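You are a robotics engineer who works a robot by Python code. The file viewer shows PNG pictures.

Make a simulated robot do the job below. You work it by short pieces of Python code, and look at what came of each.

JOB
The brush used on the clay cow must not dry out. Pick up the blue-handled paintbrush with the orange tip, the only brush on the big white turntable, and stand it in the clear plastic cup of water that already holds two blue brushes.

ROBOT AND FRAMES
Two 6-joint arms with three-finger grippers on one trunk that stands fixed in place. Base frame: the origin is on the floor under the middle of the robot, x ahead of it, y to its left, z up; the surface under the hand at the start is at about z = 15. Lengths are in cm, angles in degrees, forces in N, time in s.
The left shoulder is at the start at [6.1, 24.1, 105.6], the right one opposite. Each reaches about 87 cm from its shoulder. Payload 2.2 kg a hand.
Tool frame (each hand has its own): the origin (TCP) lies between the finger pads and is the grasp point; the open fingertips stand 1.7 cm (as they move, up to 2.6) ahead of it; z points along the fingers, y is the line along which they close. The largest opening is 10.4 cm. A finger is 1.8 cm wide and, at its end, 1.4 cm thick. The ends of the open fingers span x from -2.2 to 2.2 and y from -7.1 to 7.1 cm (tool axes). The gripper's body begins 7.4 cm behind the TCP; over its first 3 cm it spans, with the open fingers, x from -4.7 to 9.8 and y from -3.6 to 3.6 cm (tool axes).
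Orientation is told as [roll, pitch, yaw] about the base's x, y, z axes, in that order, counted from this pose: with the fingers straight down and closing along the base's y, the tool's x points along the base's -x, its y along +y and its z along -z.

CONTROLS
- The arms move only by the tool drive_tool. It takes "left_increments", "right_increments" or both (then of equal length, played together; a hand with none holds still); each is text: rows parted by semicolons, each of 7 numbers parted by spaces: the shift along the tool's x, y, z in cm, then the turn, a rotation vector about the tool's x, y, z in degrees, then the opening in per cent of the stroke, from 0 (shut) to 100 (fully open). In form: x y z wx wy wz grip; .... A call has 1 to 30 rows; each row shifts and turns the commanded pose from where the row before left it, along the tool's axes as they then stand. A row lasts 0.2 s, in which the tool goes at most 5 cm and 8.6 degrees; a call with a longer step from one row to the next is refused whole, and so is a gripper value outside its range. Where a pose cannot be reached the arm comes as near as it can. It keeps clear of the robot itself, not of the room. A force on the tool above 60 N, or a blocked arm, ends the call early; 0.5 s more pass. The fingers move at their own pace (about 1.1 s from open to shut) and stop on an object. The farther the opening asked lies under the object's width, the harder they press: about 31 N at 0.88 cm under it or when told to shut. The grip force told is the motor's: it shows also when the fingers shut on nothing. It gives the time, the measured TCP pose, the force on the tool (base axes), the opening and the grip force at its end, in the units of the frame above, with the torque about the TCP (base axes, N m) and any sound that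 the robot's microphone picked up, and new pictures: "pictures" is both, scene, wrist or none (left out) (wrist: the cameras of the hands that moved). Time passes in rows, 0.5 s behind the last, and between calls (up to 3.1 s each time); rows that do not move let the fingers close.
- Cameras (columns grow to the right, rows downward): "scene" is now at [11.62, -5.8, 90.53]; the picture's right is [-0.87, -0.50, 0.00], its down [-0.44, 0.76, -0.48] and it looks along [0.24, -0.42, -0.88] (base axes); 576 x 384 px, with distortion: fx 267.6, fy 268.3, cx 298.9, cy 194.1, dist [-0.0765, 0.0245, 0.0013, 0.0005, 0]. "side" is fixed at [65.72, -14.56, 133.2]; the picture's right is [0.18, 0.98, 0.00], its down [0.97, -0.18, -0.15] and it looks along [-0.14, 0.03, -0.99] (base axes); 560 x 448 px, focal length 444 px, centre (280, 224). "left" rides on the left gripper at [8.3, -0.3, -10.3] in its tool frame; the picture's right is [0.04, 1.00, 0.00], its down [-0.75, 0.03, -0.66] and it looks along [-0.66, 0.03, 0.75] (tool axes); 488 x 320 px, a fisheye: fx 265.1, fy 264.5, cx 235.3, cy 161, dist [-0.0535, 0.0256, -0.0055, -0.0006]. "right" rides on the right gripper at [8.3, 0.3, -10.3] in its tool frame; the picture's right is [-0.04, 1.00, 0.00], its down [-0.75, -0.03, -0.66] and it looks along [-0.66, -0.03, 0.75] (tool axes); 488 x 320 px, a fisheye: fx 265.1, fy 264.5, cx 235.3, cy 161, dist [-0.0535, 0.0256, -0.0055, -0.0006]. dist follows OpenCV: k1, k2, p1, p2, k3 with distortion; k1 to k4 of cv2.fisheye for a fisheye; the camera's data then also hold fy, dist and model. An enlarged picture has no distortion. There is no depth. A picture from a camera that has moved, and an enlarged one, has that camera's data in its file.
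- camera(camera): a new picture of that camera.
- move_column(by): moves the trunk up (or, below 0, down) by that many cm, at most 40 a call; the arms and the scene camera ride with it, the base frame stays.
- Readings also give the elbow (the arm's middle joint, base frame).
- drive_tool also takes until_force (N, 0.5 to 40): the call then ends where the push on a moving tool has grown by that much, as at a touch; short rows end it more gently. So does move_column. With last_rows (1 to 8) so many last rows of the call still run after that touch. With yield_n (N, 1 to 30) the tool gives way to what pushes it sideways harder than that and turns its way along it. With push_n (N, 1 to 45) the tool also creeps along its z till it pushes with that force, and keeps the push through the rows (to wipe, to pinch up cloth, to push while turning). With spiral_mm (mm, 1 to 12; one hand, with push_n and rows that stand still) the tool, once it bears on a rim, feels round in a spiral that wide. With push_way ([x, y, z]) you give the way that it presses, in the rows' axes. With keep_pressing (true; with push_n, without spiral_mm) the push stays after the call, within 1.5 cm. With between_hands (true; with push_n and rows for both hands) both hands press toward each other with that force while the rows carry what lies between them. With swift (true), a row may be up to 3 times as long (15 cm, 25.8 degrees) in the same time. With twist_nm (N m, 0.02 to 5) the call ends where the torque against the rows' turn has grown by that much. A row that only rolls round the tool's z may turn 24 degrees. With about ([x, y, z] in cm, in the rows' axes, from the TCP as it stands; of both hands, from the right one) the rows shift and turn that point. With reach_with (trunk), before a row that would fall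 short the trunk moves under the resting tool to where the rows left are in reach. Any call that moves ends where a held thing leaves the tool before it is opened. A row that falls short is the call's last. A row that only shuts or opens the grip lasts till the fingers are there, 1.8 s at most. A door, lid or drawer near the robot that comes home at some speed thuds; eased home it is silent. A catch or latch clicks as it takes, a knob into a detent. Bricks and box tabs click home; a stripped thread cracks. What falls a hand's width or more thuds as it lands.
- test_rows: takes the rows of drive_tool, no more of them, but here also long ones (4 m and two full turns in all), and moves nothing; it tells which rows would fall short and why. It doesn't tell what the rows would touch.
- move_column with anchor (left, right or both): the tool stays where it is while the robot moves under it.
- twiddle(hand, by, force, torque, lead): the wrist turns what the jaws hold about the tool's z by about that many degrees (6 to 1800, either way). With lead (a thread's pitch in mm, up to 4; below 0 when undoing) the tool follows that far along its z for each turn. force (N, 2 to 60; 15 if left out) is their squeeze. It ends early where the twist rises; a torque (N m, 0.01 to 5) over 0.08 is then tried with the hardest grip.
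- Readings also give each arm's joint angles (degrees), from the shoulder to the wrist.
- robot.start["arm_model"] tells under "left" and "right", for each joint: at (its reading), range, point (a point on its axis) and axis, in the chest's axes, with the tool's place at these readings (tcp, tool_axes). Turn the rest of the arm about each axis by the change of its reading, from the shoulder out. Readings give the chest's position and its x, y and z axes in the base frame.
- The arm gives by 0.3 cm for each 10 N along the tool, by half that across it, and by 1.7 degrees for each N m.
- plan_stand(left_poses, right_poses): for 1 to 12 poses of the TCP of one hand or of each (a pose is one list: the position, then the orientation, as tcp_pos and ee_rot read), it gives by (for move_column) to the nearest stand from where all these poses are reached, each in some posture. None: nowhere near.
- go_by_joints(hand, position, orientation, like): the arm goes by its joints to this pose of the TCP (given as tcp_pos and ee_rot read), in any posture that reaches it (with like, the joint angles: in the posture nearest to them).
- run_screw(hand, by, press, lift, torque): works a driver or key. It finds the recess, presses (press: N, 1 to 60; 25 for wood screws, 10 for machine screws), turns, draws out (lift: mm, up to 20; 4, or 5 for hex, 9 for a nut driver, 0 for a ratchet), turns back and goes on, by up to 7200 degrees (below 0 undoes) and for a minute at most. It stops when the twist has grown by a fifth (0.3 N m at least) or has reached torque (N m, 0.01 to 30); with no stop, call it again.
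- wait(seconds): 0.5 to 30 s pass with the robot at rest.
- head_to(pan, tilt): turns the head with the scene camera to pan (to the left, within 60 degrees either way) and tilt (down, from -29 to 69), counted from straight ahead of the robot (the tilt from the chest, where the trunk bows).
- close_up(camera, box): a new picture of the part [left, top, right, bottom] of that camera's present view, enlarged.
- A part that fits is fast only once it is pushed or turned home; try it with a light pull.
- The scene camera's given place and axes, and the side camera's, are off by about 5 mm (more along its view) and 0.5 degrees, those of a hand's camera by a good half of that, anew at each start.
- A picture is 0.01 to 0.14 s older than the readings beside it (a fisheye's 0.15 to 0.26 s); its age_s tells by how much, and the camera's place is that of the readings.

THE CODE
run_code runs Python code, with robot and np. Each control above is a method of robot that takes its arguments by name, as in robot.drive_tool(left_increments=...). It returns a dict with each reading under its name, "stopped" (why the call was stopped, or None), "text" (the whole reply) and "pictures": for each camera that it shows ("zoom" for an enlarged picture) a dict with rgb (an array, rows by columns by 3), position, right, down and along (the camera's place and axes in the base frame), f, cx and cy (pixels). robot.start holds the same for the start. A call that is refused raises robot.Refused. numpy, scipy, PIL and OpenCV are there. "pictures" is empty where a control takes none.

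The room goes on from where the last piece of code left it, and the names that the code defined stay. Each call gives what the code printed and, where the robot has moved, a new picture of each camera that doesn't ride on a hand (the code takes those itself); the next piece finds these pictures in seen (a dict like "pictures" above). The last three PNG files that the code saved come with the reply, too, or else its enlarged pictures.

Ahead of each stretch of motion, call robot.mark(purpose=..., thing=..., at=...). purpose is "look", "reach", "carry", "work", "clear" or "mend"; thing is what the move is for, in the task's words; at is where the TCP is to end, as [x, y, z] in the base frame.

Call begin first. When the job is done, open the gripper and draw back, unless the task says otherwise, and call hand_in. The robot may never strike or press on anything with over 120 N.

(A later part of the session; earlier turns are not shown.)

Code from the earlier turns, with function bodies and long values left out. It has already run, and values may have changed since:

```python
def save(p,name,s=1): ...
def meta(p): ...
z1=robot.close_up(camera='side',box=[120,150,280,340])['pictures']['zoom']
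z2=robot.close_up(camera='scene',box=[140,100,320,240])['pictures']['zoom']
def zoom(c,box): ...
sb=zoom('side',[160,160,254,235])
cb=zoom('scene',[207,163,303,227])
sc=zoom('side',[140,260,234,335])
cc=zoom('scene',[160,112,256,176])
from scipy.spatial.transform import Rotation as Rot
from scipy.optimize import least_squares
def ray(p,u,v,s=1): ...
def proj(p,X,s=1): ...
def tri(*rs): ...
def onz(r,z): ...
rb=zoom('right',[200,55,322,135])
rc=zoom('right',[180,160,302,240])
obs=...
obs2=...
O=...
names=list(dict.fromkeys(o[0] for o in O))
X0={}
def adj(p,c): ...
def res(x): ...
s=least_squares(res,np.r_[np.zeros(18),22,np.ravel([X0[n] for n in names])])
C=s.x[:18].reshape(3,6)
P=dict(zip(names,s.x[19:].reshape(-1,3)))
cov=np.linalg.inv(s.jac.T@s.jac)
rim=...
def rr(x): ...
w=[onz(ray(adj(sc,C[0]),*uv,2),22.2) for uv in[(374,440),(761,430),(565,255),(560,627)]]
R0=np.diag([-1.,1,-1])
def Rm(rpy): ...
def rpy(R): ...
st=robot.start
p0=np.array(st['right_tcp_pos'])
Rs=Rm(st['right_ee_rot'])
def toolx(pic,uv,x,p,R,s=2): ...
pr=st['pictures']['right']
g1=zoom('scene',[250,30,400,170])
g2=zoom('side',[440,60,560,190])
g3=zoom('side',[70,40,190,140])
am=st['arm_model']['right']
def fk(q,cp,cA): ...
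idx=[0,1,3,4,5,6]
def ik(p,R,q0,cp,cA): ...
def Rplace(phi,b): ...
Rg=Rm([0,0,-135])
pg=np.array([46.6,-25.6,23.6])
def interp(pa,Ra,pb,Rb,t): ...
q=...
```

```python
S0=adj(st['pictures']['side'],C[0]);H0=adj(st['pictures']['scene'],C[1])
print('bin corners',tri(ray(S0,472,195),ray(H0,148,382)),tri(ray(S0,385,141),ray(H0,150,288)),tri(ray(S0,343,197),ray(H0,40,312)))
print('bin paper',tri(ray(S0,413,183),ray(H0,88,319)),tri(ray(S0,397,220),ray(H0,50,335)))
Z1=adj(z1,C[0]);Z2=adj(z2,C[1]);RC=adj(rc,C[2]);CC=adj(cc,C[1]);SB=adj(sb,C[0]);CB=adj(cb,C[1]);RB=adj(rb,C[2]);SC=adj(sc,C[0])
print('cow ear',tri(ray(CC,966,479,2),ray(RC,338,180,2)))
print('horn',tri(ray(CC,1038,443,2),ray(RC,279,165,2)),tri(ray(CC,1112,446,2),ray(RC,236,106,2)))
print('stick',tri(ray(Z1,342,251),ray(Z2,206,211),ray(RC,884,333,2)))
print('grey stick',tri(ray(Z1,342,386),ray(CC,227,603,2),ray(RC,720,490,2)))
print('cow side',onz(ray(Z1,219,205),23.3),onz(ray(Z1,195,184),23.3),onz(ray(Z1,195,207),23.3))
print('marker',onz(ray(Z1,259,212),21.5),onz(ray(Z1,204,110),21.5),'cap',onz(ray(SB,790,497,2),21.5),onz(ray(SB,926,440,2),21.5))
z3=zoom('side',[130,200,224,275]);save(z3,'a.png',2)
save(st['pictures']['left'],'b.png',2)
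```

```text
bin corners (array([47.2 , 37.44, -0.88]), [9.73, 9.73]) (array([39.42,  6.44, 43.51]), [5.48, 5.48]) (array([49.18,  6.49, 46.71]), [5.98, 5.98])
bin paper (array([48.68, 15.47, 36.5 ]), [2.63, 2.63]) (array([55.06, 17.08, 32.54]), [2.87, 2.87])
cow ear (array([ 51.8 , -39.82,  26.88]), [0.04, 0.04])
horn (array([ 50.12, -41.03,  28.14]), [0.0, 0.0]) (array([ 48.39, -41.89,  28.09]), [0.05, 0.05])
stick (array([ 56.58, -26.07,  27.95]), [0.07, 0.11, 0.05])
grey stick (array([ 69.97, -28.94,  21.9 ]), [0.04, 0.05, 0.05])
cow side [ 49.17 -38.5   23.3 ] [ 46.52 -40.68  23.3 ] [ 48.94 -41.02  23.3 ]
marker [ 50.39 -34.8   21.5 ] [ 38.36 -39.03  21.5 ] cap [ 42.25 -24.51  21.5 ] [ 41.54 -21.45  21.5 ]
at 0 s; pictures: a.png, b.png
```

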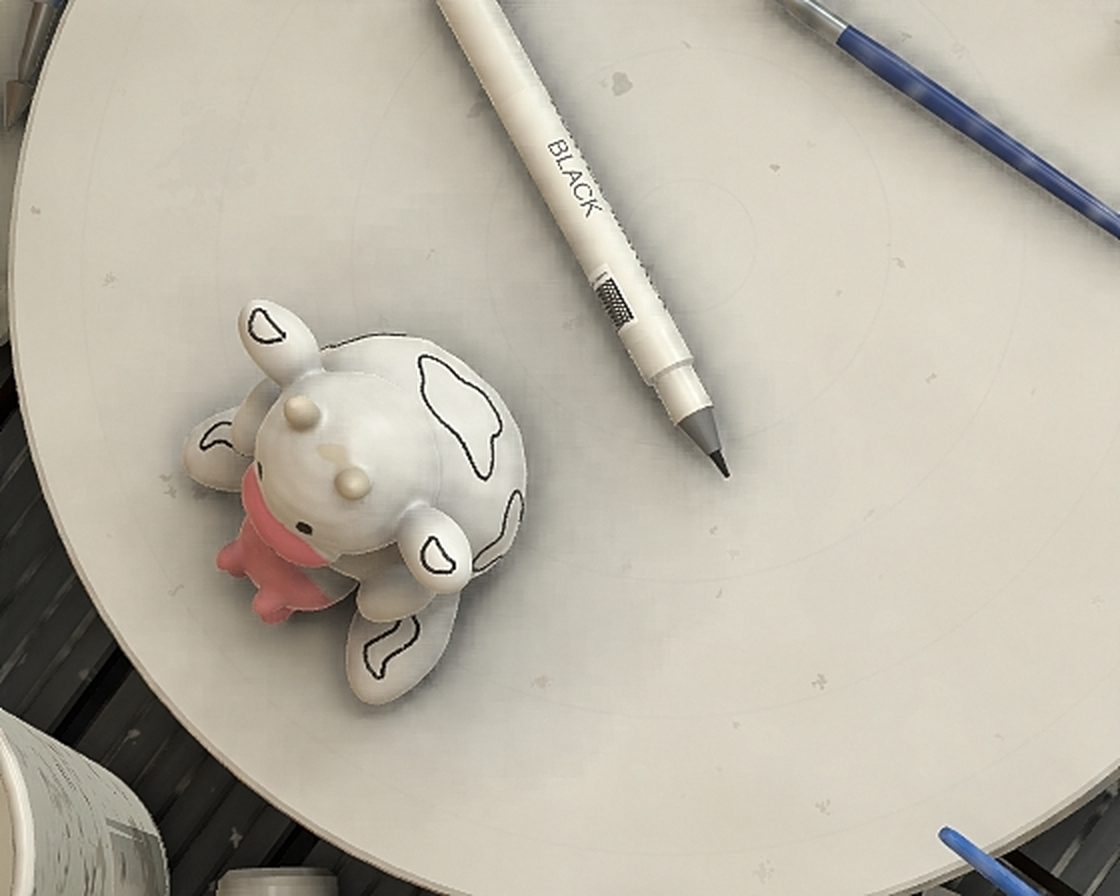

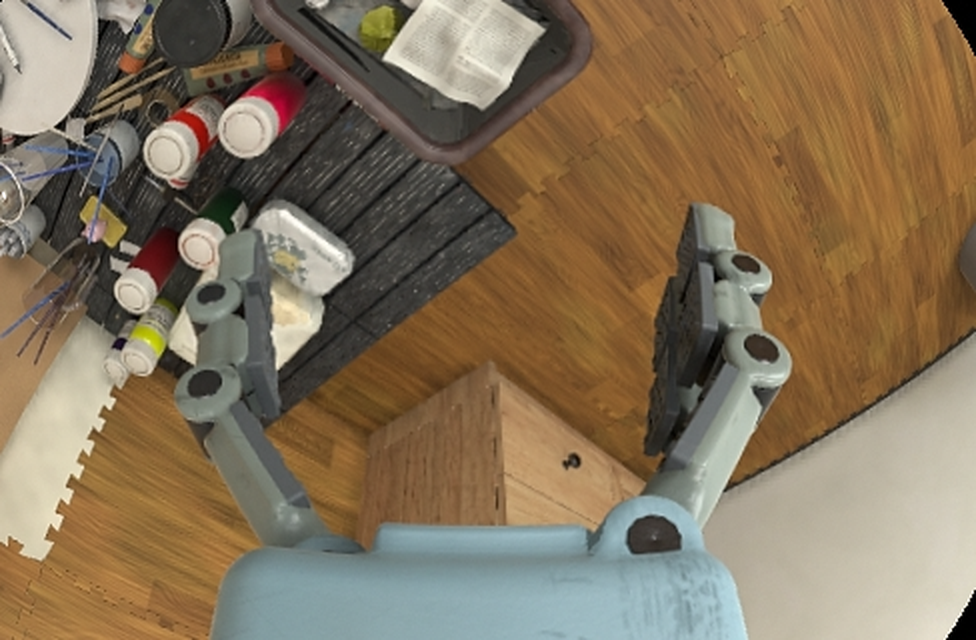

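```python
L0=st['pictures']['left']
print('bin',tri(ray(S0,436,260),ray(L0,448,163,2)),tri(ray(S0,474,199),ray(L0,591,45,2)))
print('paper',tri(ray(S0,439,237),ray(L0,482,109,2)),tri(ray(S0,451,198),ray(L0,545,30,2)),tri(ray(S0,397,220),ray(L0,383,58,2)))
cup=np.array([64.2,-37.83,29.0])
def seg(a,b,n=30): return np.linspace(a,b,n)
th=np.linspace(0,2*np.pi,120)
OB={'rim':(np.c_[cup[0]+4.74*np.cos(th),cup[1]+4.74*np.sin(th),0*th+cup[2]],.2),
'wall':(np.vstack([np.c_[cup[0]+(4.55-.1*d)*np.cos(th),cup[1]+(4.55-.1*d)*np.sin(th),0*th+cup[2]-d] for d in np.arange(0,13.8,.3)]),.05),
'lb':(seg(P['lb'],[66.6,-37.6,15.5]),.28),'db':(seg(P['db'],[65.9,-39.5,15.5]),.28),
'odb':(seg(P['odb'],[66,-24,20.5]),.25),'olb':(seg(P['olb'],[65,-24,20.5]),.25),'stick':(seg([56.6,-26.1,28],[63,-23,20]),.3),
'ear':(np.array([[51.7,-39.9,26.5]]),.9),'head':(np.array([[49.2,-41.3,26.]]),2.4),'body':(np.array([[49,-41,23.3]]),2.7),'marker':(seg([50.4,-34.8,21.5],[38.4,-39,21.5]),.6)}
BX={'tips':([-2.2,-2.0,-2],[2.2,2.0,2.5]),'fing':([-2.3,-3.0,-7.4],[2.3,3.0,-2]),'palm':([-3.3,-3.7,-13],[3.3,3.7,-7.4]),'wrist':([-5,-4.5,-22],[4.5,4.5,-11.5]),'cam':([6.5,-1.6,-14],[11.5,2.2,-8.7]),'arm':([3,-1,-14.5],[8,1.5,-11])}
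def clear(p,R,extra={}):
    out={}
    for n,(X,r) in OB.items():
        T=(X-p)@R
        out[n]=min((round(float(np.linalg.norm(np.maximum(0,np.maximum(np.array(lo)-T,T-np.array(hi))),axis=1).min()-r),1),b) for b,(lo,hi) in {**BX,**extra}.items())
    return out
def RA(phi,b): return Rplace(phi,b)@np.diag([-1.,-1,1])
for phi in(-25,-35,-45):
  for b,gh,gz in((20,1.7,1.0),(25,2.1,0.3),(28,2.5,0)):
    R=RA(phi,b);h=np.array([np.cos(np.radians(phi)),np.sin(np.radians(phi)),0])
    G=cup+h*gh+[0,0,gz]+R[:,1]*.5;p=G-2.2*R[:,2]
    print(phi,b,'tip',G+11.5*R[:,0],'camz',(p+R@[11.5,0,-8.7])[2].round(1),clear(p,R,{'brush':([-2,-.2,2],[11.5,.2,2.4])}))
```

```text
bin (array([65.96, 22.69, 26.86]), [0.21, 0.21]) (array([52.99, 35.72, 25.42]), [0.21, 0.21])
paper (array([60.72, 25.71, 24.4 ]), [0.01, 0.01]) (array([51.87, 31.08, 24.2 ]), [0.22, 0.22]) (array([55.03, 16.13, 25.82]), [0.1, 0.1])
-25 20 tip [ 62.39 -36.43  19.19] camz 22.9 {'rim': (0.1, 'fing'), 'wall': (0.2, 'fing'), 'lb': (1.7, 'tips'), 'db': (-0.0, 'fing'), 'odb': (0.9, 'fing'), 'olb': (2.0, 'palm'), 'stick': (3.3, 'wrist'), 'ear': (4.6, 'wrist'), 'head': (4.7, 'wrist'), 'body': (5.5, 'cam'), 'marker': (2.1, 'cam')}
-25 25 tip [ 61.91 -36.21  18.88] camz 23.5 {'rim': (-0.0, 'fing'), 'wall': (0.1, 'fing'), 'lb': (1.5, 'tips'), 'db': (-0.0, 'fing'), 'odb': (0.7, 'fing'), 'olb': (2.1, 'palm'), 'stick': (3.6, 'wrist'), 'ear': (4.9, 'wrist'), 'head': (5.0, 'wrist'), 'body': (5.5, 'cam'), 'marker': (2.4, 'cam')}
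-25 28 tip [ 61.78 -36.15  18.85] camz 24.0 {'rim': (0.1, 'fing'), 'wall': (0.2, 'fing'), 'lb': (1.5, 'tips'), 'db': (-0.0, 'fing'), 'odb': (0.7, 'fing'), 'olb': (2.3, 'palm'), 'stick': (3.9, 'wrist'), 'ear': (5.1, 'wrist'), 'head': (5.3, 'wrist'), 'body': (5.5, 'cam'), 'marker': (2.8, 'cam')}
-35 20 tip [ 62.66 -36.14  19.19] camz 22.9 {'rim': (0.1, 'fing'), 'wall': (0.2, 'fing'), 'lb': (1.6, 'tips'), 'db': (0.6, 'fing'), 'odb': (0.8, 'fing'), 'olb': (1.9, 'palm'), 'stick': (2.2, 'cam'), 'ear': (5.9, 'palm'), 'head': (6.6, 'wrist'), 'body': (7.6, 'cam'), 'marker': (4.0, 'cam')}
-35 25 tip [ 62.23 -35.84  18.88] camz 23.5 {'rim': (-0.0, 'fing'), 'wall': (0.0, 'fing'), 'lb': (1.3, 'tips'), 'db': (0.5, 'fing'), 'odb': (0.7, 'fing'), 'olb': (1.9, 'cam'), 'stick': (2.2, 'cam'), 'ear': (6.0, 'palm'), 'head': (6.8, 'wrist'), 'body': (7.7, 'cam'), 'marker': (4.2, 'cam')}
-35 28 tip [ 62.11 -35.76  18.85] camz 24.0 {'rim': (0.1, 'fing'), 'wall': (0.2, 'fing'), 'lb': (1.3, 'tips'), 'db': (0.4, 'fing'), 'odb': (0.9, 'fing'), 'olb': (1.5, 'cam'), 'stick': (2.2, 'cam'), 'ear': (6.3, 'palm'), 'head': (6.9, 'wrist'), 'body': (7.7, 'cam'), 'marker': (4.4, 'cam')}
-45 20 tip [ 62.97 -35.9   19.19] camz 22.9 {'rim': (0.1, 'fing'), 'wall': (0.2, 'fing'), 'lb': (1.4, 'tips'), 'db': (1.2, 'fing'), 'odb': (1.0, 'fing'), 'olb': (1.6, 'cam'), 'stick': (-0.1, 'cam'), 'ear': (7.2, 'palm'), 'head': (8.3, 'palm'), 'body': (9.3, 'palm'), 'marker': (6.1, 'cam')}
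-45 25 tip [ 62.6  -35.52  18.88] camz 23.5 {'rim': (0.0, 'fing'), 'wall': (0.0, 'fing'), 'lb': (1.1, 'tips'), 'db': (1.0, 'fing'), 'odb': (1.0, 'fing'), 'olb': (1.4, 'cam'), 'stick': (-0.1, 'cam'), 'ear': (7.2, 'palm'), 'head': (8.4, 'palm'), 'body': (9.4, 'palm'), 'marker': (6.3, 'cam')}
-45 28 tip [ 62.5  -35.43  18.85] camz 24.0 {'rim': (0.1, 'fing'), 'wall': (0.2, 'fing'), 'lb': (1.0, 'tips'), 'db': (0.9, 'fing'), 'odb': (1.2, 'fing'), 'olb': (1.1, 'cam'), 'stick': (-0.1, 'cam'), 'ear': (7.3, 'palm'), 'head': (8.5, 'palm'), 'body': (9.5, 'palm'), 'marker': (6.4, 'cam')}
at 0 s; pictures: none, as the robot has not moved
```

```python
def rows_from(p,R,poses,grips):
    out=[]
    for (q,Q),g in zip(poses,grips):
        d=R.T@(q-p);w=np.degrees(Rot.from_matrix(R.T@Q).as_rotvec())
        assert np.linalg.norm(d)<=5 and np.linalg.norm(w)<=8.6,(d,w)
        out.append(' '.join('%.3f'%v for v in[*d,*w,g]));p,R=q,Q
    return '; '.join(out)
def pose(r): return np.array(r['right_tcp_pos'],float),Rm(r['right_ee_rot'])
def show(r): print({k:r[k] for k in r if k.startswith('right') or k in('stopped','t','chest position') or 'sound' in k})
def bez(Ps,t):
    Ps=[np.array(p,float) for p in Ps]
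    while len(Ps)>1: Ps=[a+(b-a)*t for a,b in zip(Ps,Ps[1:])]
    return Ps[0]
def ease(n): 
    t=np.arange(1,n+1)/n; return 0.35*t+0.65*(3*t*t-2*t**3)
d=P['tip']-P['end'];d[2]=0;d/=np.linalg.norm(d);yaw=np.degrees(np.arctan2(-d[1],-d[0]));print(yaw)
g=P['end']+1.9*d;g[2]=23.4;Rg=Rm([0,0,yaw])
robot.mark(purpose='reach',thing='blue-handled paintbrush with the orange tip',at=[float(v) for v in g])
r=robot.move_column(by=-20);show(r)
p1,R1=pose(r)
m1=zoom('right',[150,70,400,260]);m1pose=(p1,R1)
hov=np.array([g[0],g[1],27.5])
ts=ease(10)
poses=[(bez([p1,[g[0],g[1],p1[2]-1],hov],t),interp(p1,R1,hov,Rg,t)[1]) for t in ts]
rows=rows_from(p1,R1,poses,[max(20,100-14*(i+1)) for i in range(10)])
t=robot.test_rows(right_increments=rows);print(t['text'])
save(m1,'a.png',2)
```

```text
45.12628022335975
{'stopped': None, 't': 3.6, 'right_tcp_pos': [27.29, -36.23, 33.93], 'right_ee_rot': [0.1, 0.1, 0.0], 'right_ft_force': [-0.6, 0.4, 0.1], 'right_moment': [0.01, 0.01, 0.02], 'right_opening': 10.38, 'right_gripper_force': 0.1, 'right_joint angles': [-15.0, 40.9, 0.0, 125.3, 31.5, -80.5, 22.5], 'right_elbow': [-1.25, -46.57, 62.96], 'chest position': [10.32, 0.09, 86.03]}
every row is in reach
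at 4 s; pictures: scene, side, a.png
```

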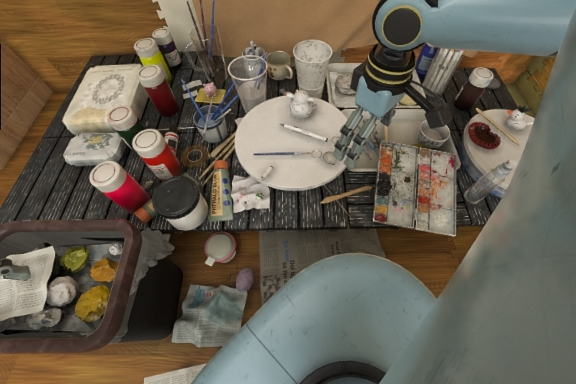

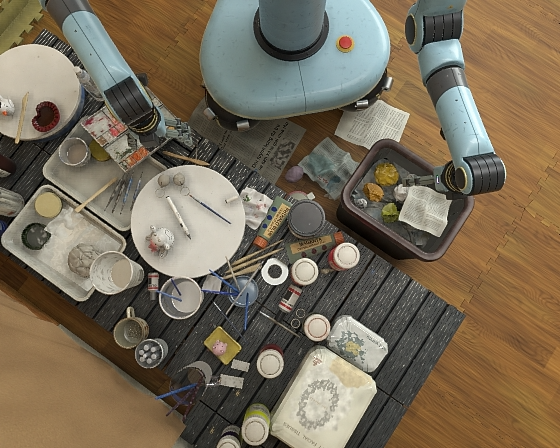

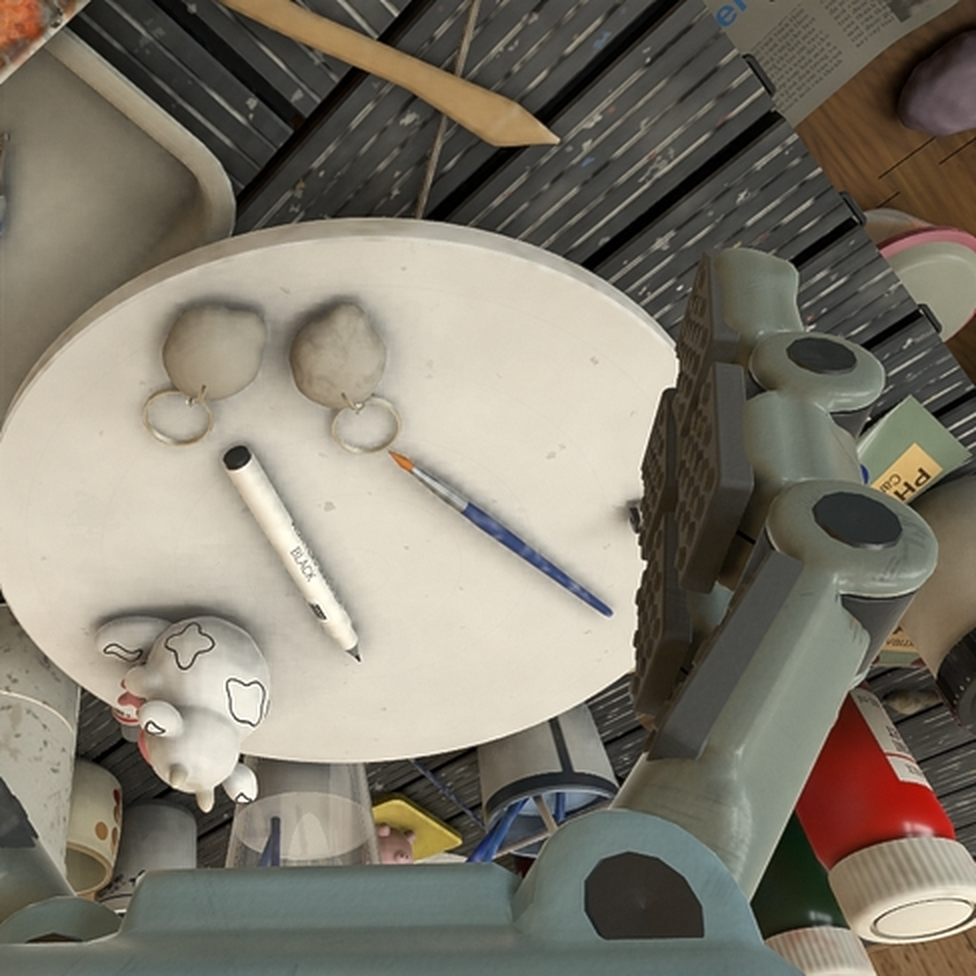

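```python
for n,a in[('tip',(389,451)),('ferr',(467,510)),('end',(611,613)),('s1',(329,506)),('s3',(551,458)),('s4',(594,360))]:
    print(n,tri(ray(m1,*a,2),ray(rb,*obs[n][2],2)),P[n])
r=robot.drive_tool(right_increments=rows,pictures='wrist');show(r)
p2,R2=pose(r)
m2=zoom('right',[130,0,350,220]);w2=robot.camera(camera='right')['pictures']['right']
h2=zoom('scene',[205,95,325,175])
save(w2,'a.png',2);save(m2,'b.png',2);save(h2,'c.png',2)
```

```text
tip (array([ 38.58, -33.57,  21.23]), [0.1, 0.1]) [ 38.63 -33.75  21.24]
ferr (array([ 41.15, -30.72,  21.69]), [0.14, 0.14]) [ 41.38 -30.97  21.33]
end (array([ 47.93, -24.01,  21.17]), [0.14, 0.14]) [ 48.09 -24.25  21.07]
s1 (array([ 41.44, -35.73,  20.92]), [0.11, 0.11]) [ 41.48 -35.93  20.89]
s3 (array([ 39.05, -27.85,  21.36]), [0.09, 0.09]) [ 39.38 -27.93  20.88]
s4 (array([ 35.24, -26.95,  20.98]), [0.09, 0.09]) [ 35.38 -27.1   20.89]
{'stopped': None, 't': 5.9, 'right_tcp_pos': [46.98, -25.34, 27.46], 'right_ee_rot': [0.0, 0.1, 45.0], 'right_ft_force': [-0.8, 0.0, 0.0], 'right_moment': [0.04, 0.0, 0.0], 'right_opening': 2.03, 'right_gripper_force': 0.1, 'right_joint angles': [23.4, 2.2, 0.0, 91.6, 2.2, -91.5, -45.0], 'right_elbow': [15.17, -25.32, 50.78], "right joints allow a turn about the tool's z of": [210.0, -120.0], 'chest position': [10.33, 0.1, 86.02]}
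at 6 s; pictures: scene, side, a.png, b.png, c.png
```

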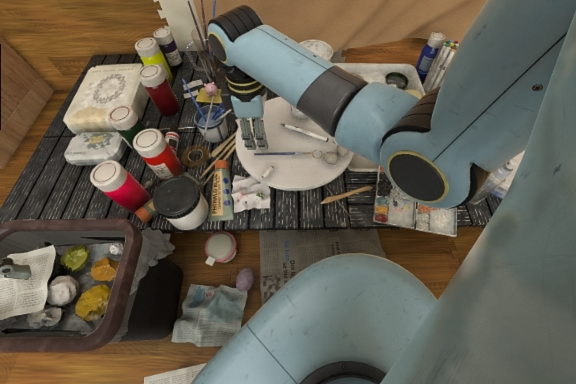

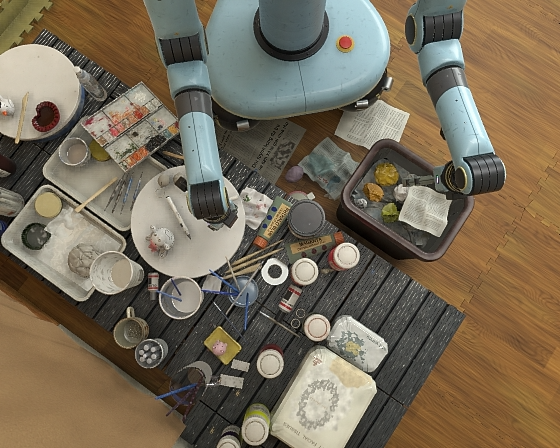

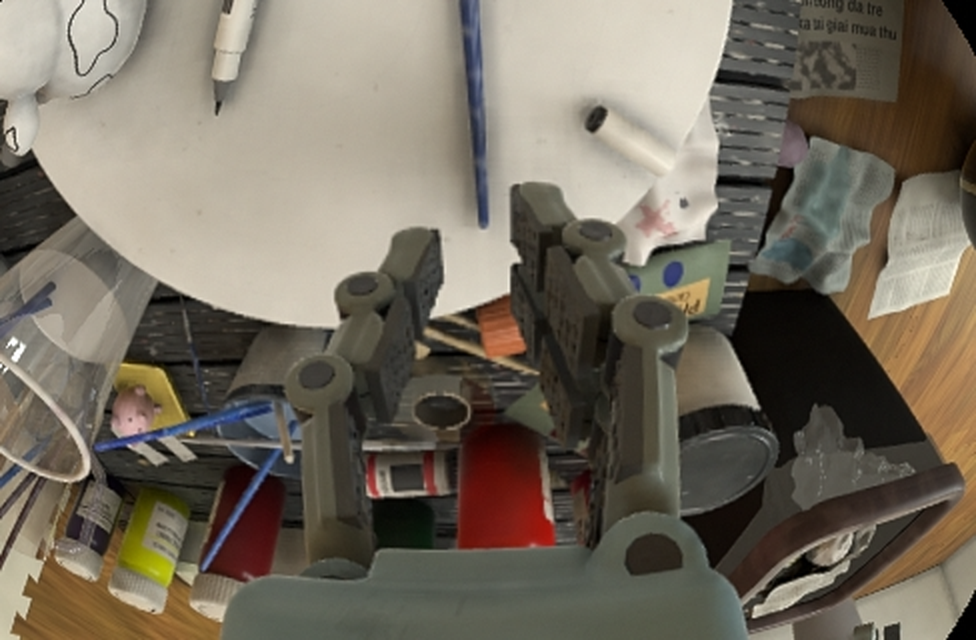

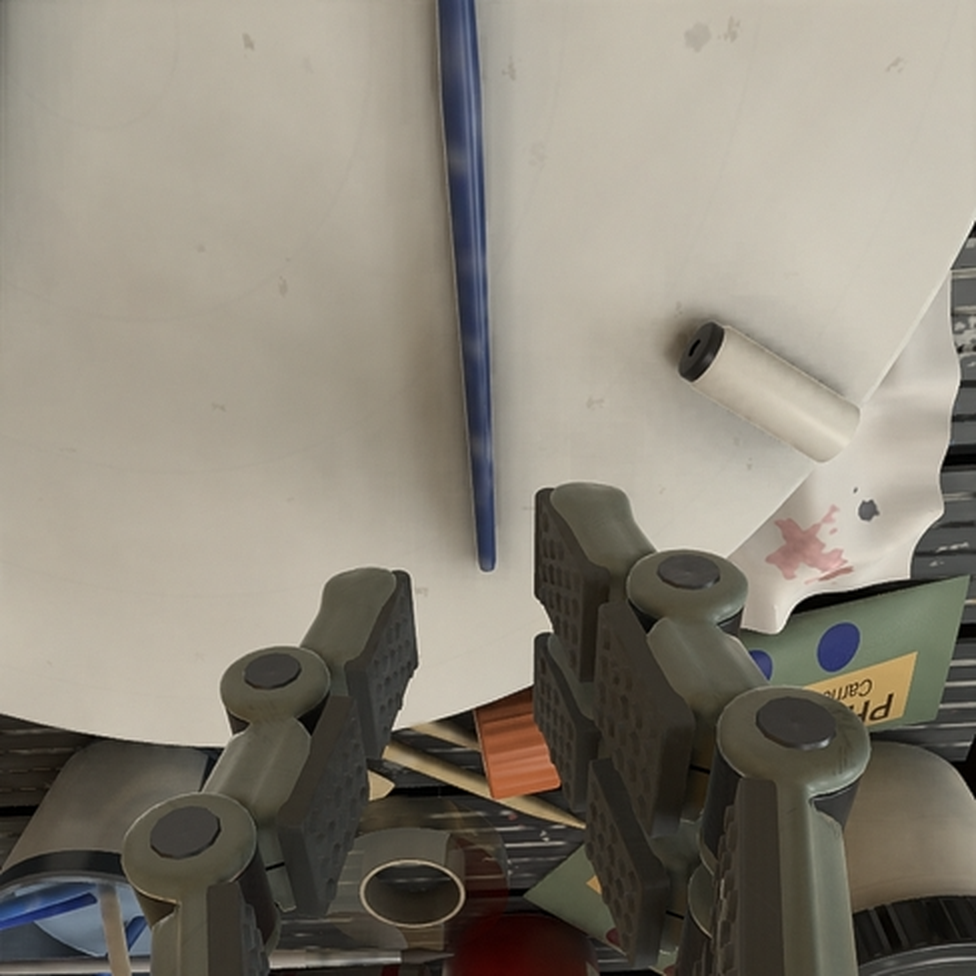

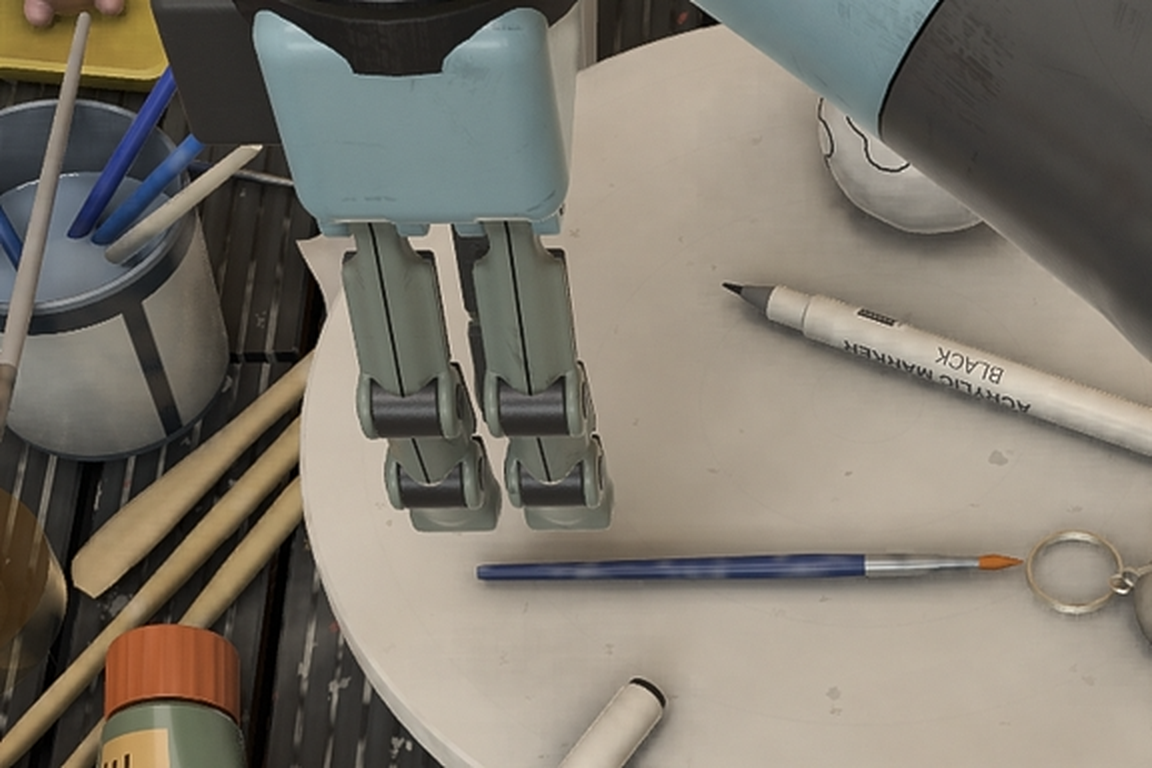

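```python
for n,a,b in[('end',(486,568),(611,613)),('s3',(698,37),(551,458)),('s2',(248,41),None),('s5',(421,590),None)]:
    rs=[ray(m2,*a,2),ray(rb,*obs[n][2],2)]+([ray(m1,*b,2)] if b else [])
    X,e=tri(*rs);print(n,X,e,P[n],'tool',R2.T@(X-p2))
for z in(21.1,21.4):
    print([R2.T@(onz(ray(m2,*a,2),z)-p2) for a in[(486,568),(473,300),(456,2)]])
for n,uv,x in [('mid',(795,722),2.2),('dist',(688,570),2.2),('tip in',(537,489),2.1),('tip out',(620,488),2.1),('th mid',(186,832),.9),('th dist',(272,670),.9),('th tip in',(409,571),.8),('th tip out',(330,576),.8)]:
    print(n,toolx(m2,uv,x,p2,R2))
print('odb',tri(ray(w2,98,447,2),ray(rc,611,517,2)),P['odb'])
```

```text
end [ 47.82 -24.07  21.25] [0.07, 0.13, 0.16] [ 48.09 -24.25  21.07] tool [-1.5  0.3  6.2]
s3 [ 39.38 -27.77  20.88] [0.09, 0.1, 0.16] [ 39.38 -27.93  20.88] tool [7.08 3.66 6.6 ]
s2 [ 44.02 -32.75  20.51] [0.09, 0.09] [ 43.88 -32.95  20.88] tool [ 7.32 -3.15  6.96]
s5 [ 48.69 -25.07  22.07] [0.02, 0.02] [ 49.55 -24.89  20.89] tool [-1.41 -1.02  5.39]
[array([-1.52,  0.28,  6.36]), array([3.69, 0.18, 6.37]), array([7.65, 0.07, 6.37])]
[array([-1.34,  0.28,  6.06]), array([3.77, 0.18, 6.07]), array([7.66, 0.07, 6.07])]
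mid [ 2.2   3.33 -3.07]
dist [ 2.2   2.8  -0.07]
tip in [2.1  1.05 2.51]
tip out [2.1  2.27 2.45]
th mid [ 0.9  -3.22 -3.15]
th dist [ 0.9  -2.72 -0.16]
th tip in [ 0.8  -0.96  2.47]
th tip out [ 0.8  -2.21  2.4 ]
odb (array([ 65.02, -32.5 ,  26.99]), [0.22, 0.22]) [ 63.37 -33.01  28.26]
at 6 s; pictures: none, as the robot has not moved
```

```python
rows='0.2 0.15 1.4 0 0 -0.7 20; 0.15 0.09 1.2 0 0 -0.5 20; 0 0 0.4 0 0 0 20; 0 0 0.25 0 0 0 20; '+'; '.join(['0 0 0.12 0 0 0 20']*12)
r=robot.drive_tool(right_increments=rows,until_force=2.0,pictures='wrist');show(r)
p3,R3=pose(r)
m3=zoom('right',[130,0,350,220]);h3=zoom('scene',[225,120,321,184])
save(m3,'b.png',2);save(h3,'c.png',2)
```

```text
{'stopped': "stopped in row 14 (right hand): the force on the tool changed by as much as was asked; the commanded pose now lies on the row's line, as far along as the tool got", 't': 9.8, 'right_tcp_pos': [46.42, -25.79, 23.4], 'right_ee_rot': [-0.1, 0.1, 46.3], 'right_ft_force': [-0.4, -0.4, 1.1], 'right_moment': [0.01, 0.0, 0.01], 'right_opening': 2.03, 'right_gripper_force': 0.1, 'right_joint angles': [23.4, 2.0, 0.0, 84.1, 1.9, -84.0, -46.5], 'right_elbow': [15.16, -25.24, 50.98], "right joints allow a turn about the tool's z of": [210.0, -120.0], 'chest position': [10.32, 0.1, 86.03]}
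at 10 s; pictures: scene, side, b.png, c.png
```

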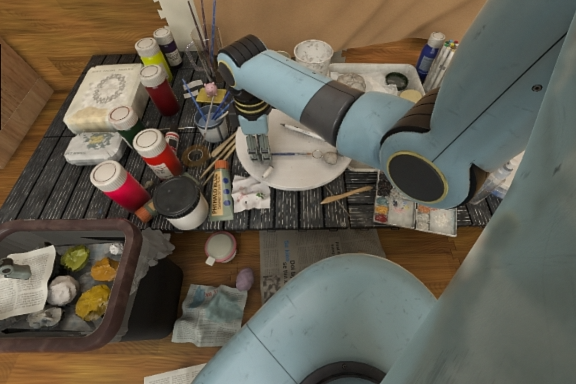

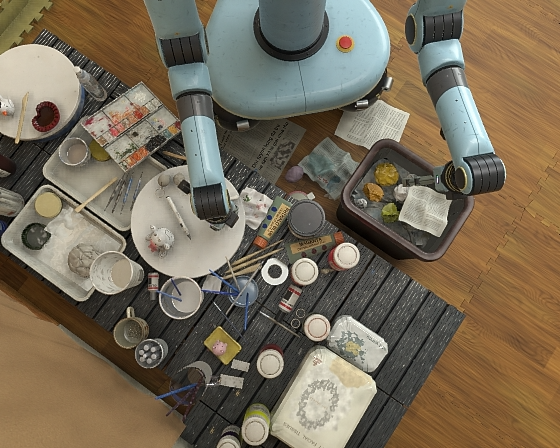

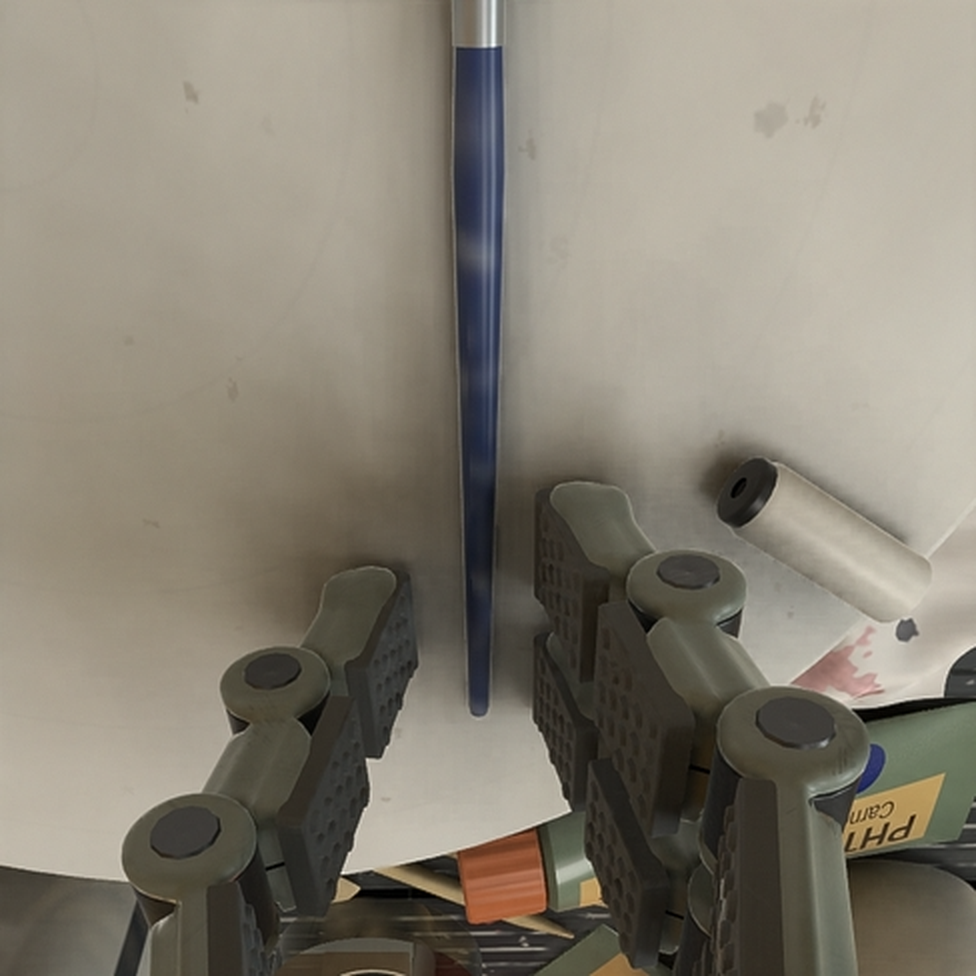

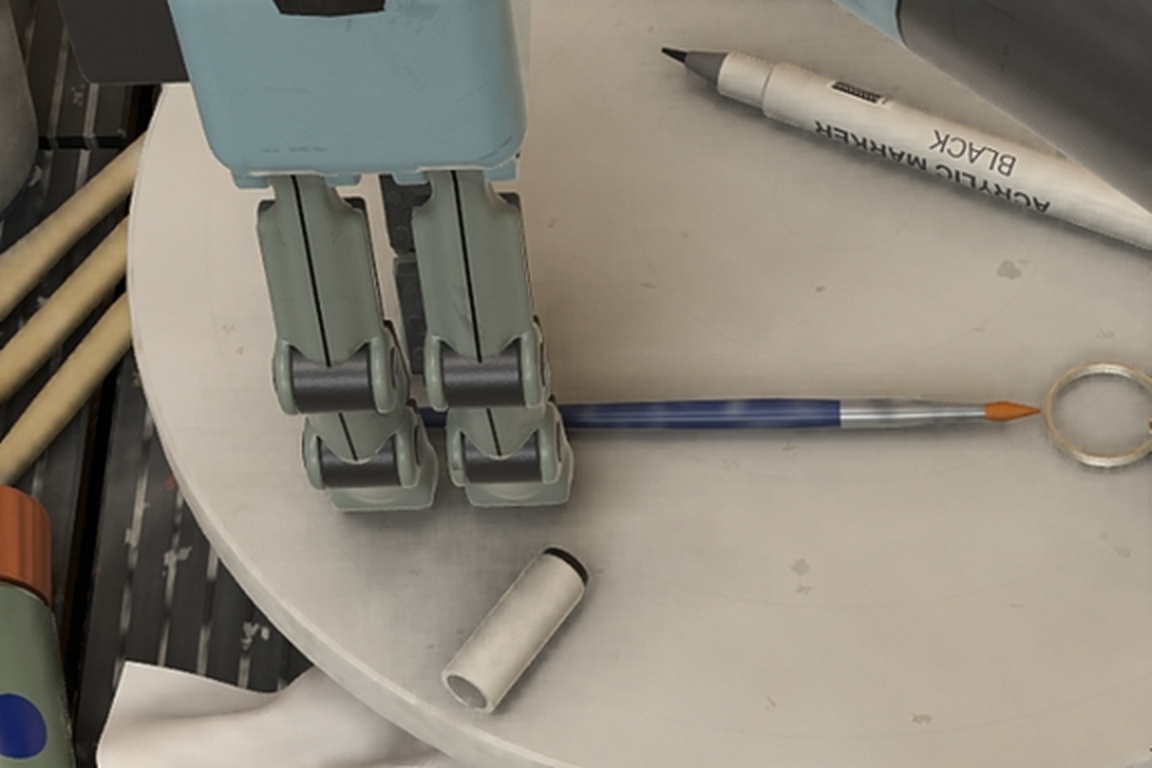

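```python
r=robot.drive_tool(right_increments='0 0 0 0 0 0 0',pictures='wrist');show(r)
p4,R4=pose(r)
m4=zoom('right',[130,0,350,220]);h4=zoom('scene',[225,120,321,184])
save(m4,'b.png',2);save(h4,'c.png',2)
```

```text
{'stopped': None, 't': 10.8, 'right_tcp_pos': [46.47, -25.66, 23.51], 'right_ee_rot': [-0.1, 0.2, 46.3], 'right_ft_force': [-0.2, 0.6, 4.5], 'right_mean force': [0.22, 0.48, 3.07], 'right_moment': [-0.06, 0.05, -0.01], 'right_opening': 0.0, 'right_gripper_force': 25.2, 'right_joint angles': [23.5, 2.0, 0.0, 84.3, 1.7, -84.4, -46.5], 'right_elbow': [15.08, -25.43, 50.74], "right joints allow a turn about the tool's z of": [210.0, -120.0], 'chest position': [10.31, 0.11, 86.03]}
at 11 s; pictures: scene, side, b.png, c.png
```

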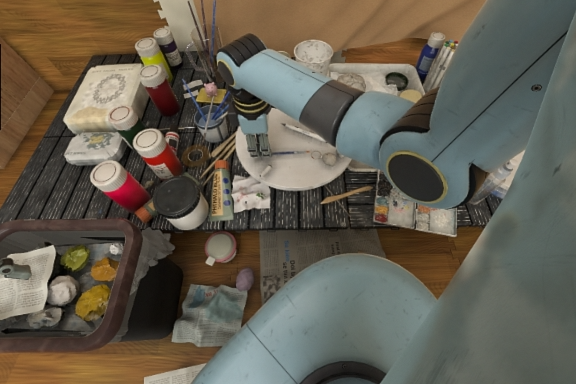

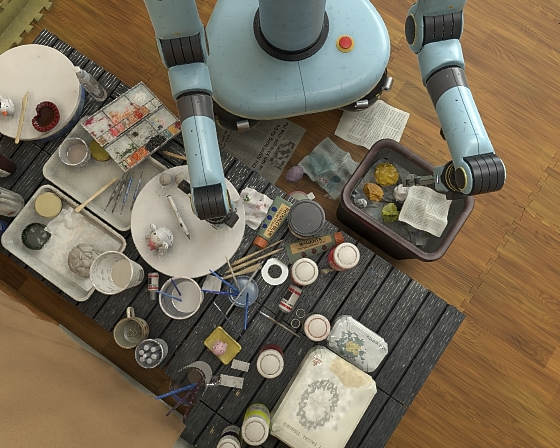

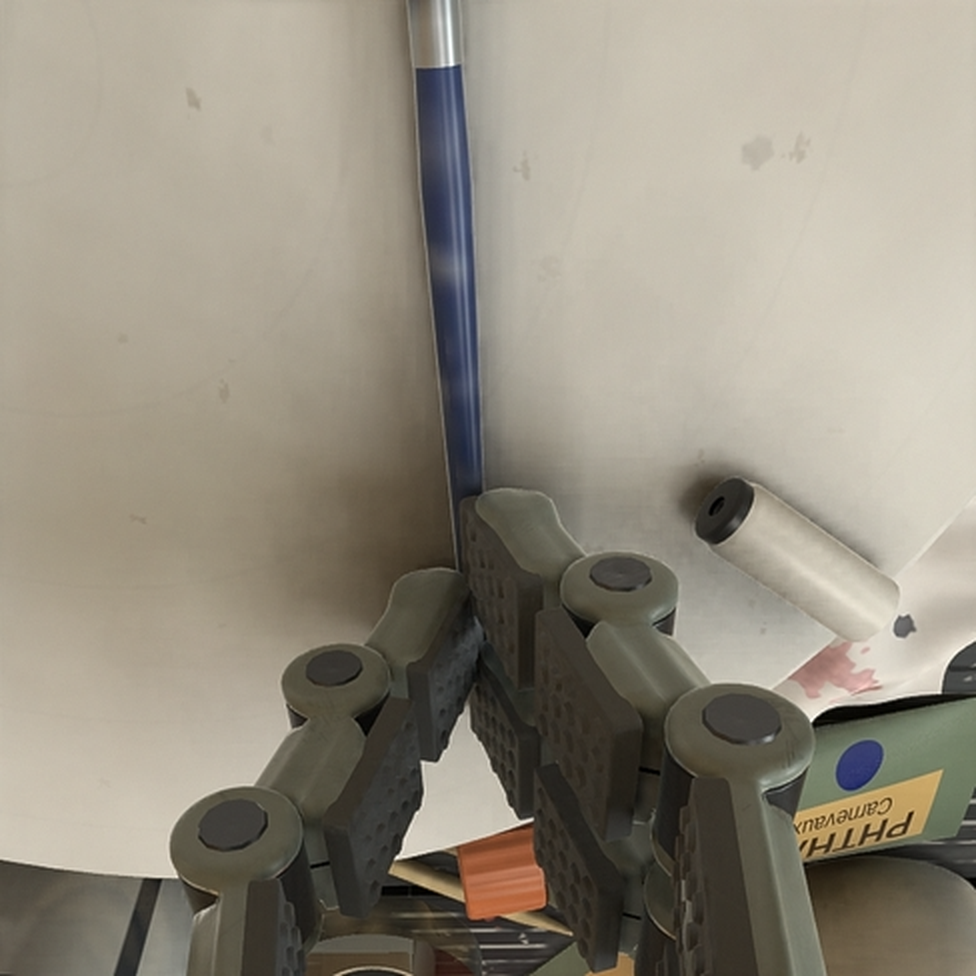

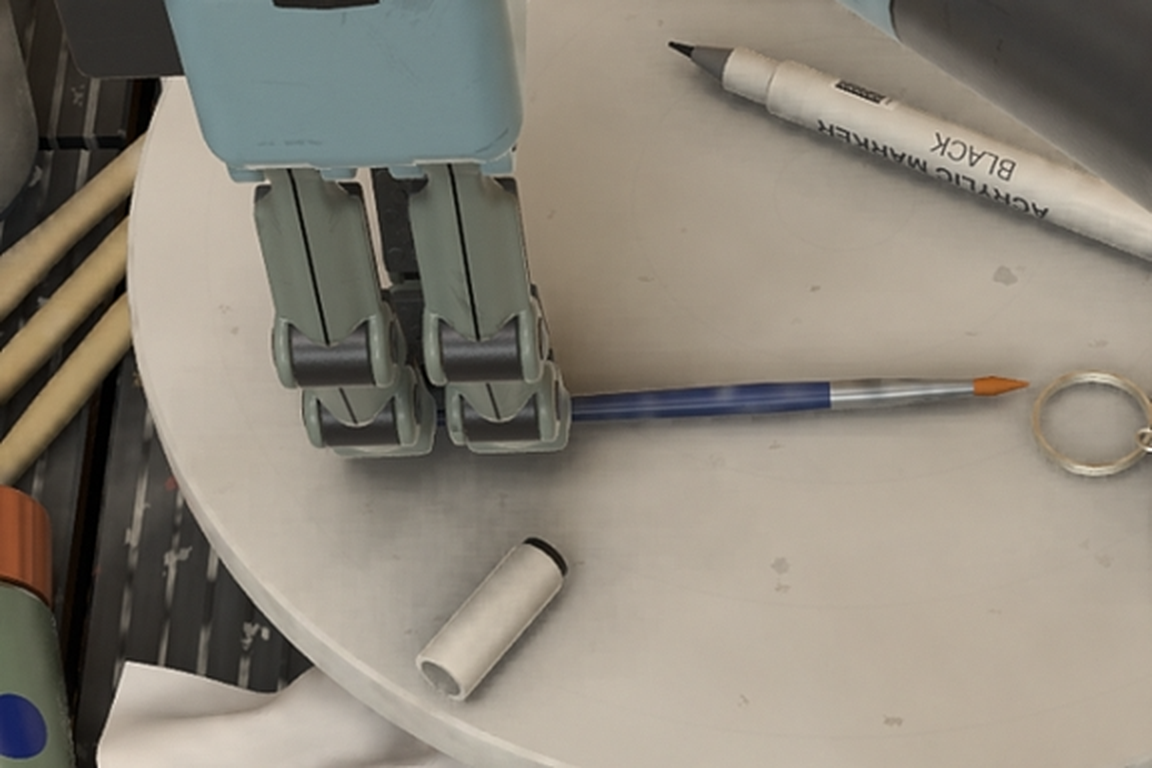

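```python
tipT=np.array([11.3,-0.6,2.1])
BX['tips']=([-2.2,-1.8,0.8],[2.2,1.8,2.6]);BX['dist']=([-2.25,-2.8,-2.3],[2.25,2.8,0.8]);BX['fing']=([-2.25,-3.5,-7.4],[2.25,3.5,-2.3])
phi,b=-34,25
Rp=RA(phi,b);h=np.array([np.cos(np.radians(phi)),np.sin(np.radians(phi)),0])
tip_h=cup+0.3*h+0.4*Rp[:,1]+[0,0,2.5]
ph=tip_h-Rp@tipT
pf=cup+1.9*h+[0,0,1.1]+0.6*Rp[:,1]-2.3*Rp[:,2]
EX={'brush':([-2,-.7,1.9],[11.4,.2,2.6])}
print('hover',ph,'final',pf,'tip',pf+Rp@tipT,clear(pf,Rp,EX))
pl=p3+[0,0,5.5]
lift=[(p3+[0,0,z],R3) for z in(0.6,2.0,3.8,5.5)]
ts=ease(18)
carry=[(bez([pl,pl+[1,0,14],ph+[-5,4,7],ph],t),interp(pl,R3,ph,Rp,t)[1]) for t in ts]
for p,R in carry:
    c=clear(p,R,EX);k=min(c,key=lambda k:c[k][0]);print(p,p+R@tipT,k,c[k])
down=[(ph+(pf-ph)*t,Rp) for t in ease(6)]
print(robot.test_rows(right_increments=rows_from(p3,R3,lift+carry+down,[0]*30))['text'])
robot.mark(purpose='carry',thing='blue-handled paintbrush to the clear plastic cup of water',at=[float(v) for v in pf])
r=robot.drive_tool(right_increments=rows_from(p3,R3,lift,[0]*4),pictures='wrist');show(r)
p5,R5=pose(r)
m5=zoom('right',[130,0,350,220]);h5=zoom('scene',[225,105,321,169])
save(m5,'b.png',2);save(h5,'c.png',2)
```

```text
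hover [ 67.39 -38.77  42.63] final [ 64.38 -37.23  31.07] tip [ 61.67 -36.12  19.94] {'rim': (0.7, 'dist'), 'wall': (0.2, 'brush'), 'lb': (1.7, 'dist'), 'db': (0.2, 'fing'), 'odb': (1.4, 'dist'), 'olb': (2.3, 'cam'), 'stick': (2.4, 'cam'), 'ear': (6.5, 'palm'), 'head': (7.2, 'wrist'), 'body': (7.7, 'cam'), 'marker': (4.5, 'cam')}
[ 46.52 -25.81  29.95] [ 38.95 -34.16  27.61] stick (6.3, 'dist')
[ 46.75 -25.89  31.39] [ 38.93 -33.88  28.67] stick (6.6, 'dist')
[ 47.19 -26.08  33.12] [ 39.09 -33.61  29.92] stick (6.6, 'tips')
[ 47.87 -26.42  35.03] [ 39.53 -33.38  31.24] stick (7.1, 'tips')
[ 48.85 -26.94  37.01] [ 40.31 -33.25  32.55] stick (8.3, 'tips')
[ 50.13 -27.66  38.95] [ 41.5  -33.23  33.76] stick (9.6, 'brush')
[ 51.69 -28.56  40.76] [ 43.08 -33.33  34.79] head (10.5, 'brush')
[ 53.47 -29.61  42.35] [ 45.03 -33.56  35.59] head (10.1, 'brush')
[ 55.4  -30.78  43.64] [ 47.29 -33.91  36.11] head (9.8, 'brush')
[ 57.41 -32.02  44.59] [ 49.75 -34.36  36.33] head (9.6, 'brush')
[ 59.38 -33.26  45.18] [ 52.3  -34.86  36.25] db (9.6, 'brush')
[ 61.23 -34.46  45.42] [ 54.83 -35.39  35.9 ] db (7.5, 'brush')
[ 62.9  -35.56  45.32] [ 57.22 -35.92  35.32] db (5.6, 'brush')
[ 64.33 -36.53  44.96] [ 59.38 -36.42  34.57] db (4.3, 'brush')
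[ 65.48 -37.34  44.41] [ 61.24 -36.85  33.72] db (3.7, 'brush')
[ 66.37 -37.99  43.76] [ 62.76 -37.21  32.86] db (3.9, 'brush')
[ 66.99 -38.46  43.13] [ 63.9  -37.48  32.09] db (4.2, 'brush')
[ 67.39 -38.77  42.63] [ 64.67 -37.67  31.5 ] rim (3.8, 'brush')
every row is in reach
{'stopped': 'stopped in row 3 (right hand): the held thing left the tool; the commanded pose is now the measured one', 't': 11.6, 'right_tcp_pos': [46.46, -25.59, 25.95], 'right_ee_rot': [-0.1, 0.1, 46.3], 'right_ft_force': [0.3, -0.8, -0.6], 'right_moment': [0.01, -0.01, -0.02], 'right_opening': 0.0, 'right_gripper_force': 24.8, 'right_joint angles': [22.7, 2.1, 0.0, 89.6, 2.0, -88.8, -46.4], 'right_elbow': [14.62, -25.29, 50.91], "right joints allow a turn about the tool's z of": [210.0, -120.0], 'chest position': [10.33, 0.1, 86.02]}
at 12 s; pictures: scene, side, b.png, c.png
```

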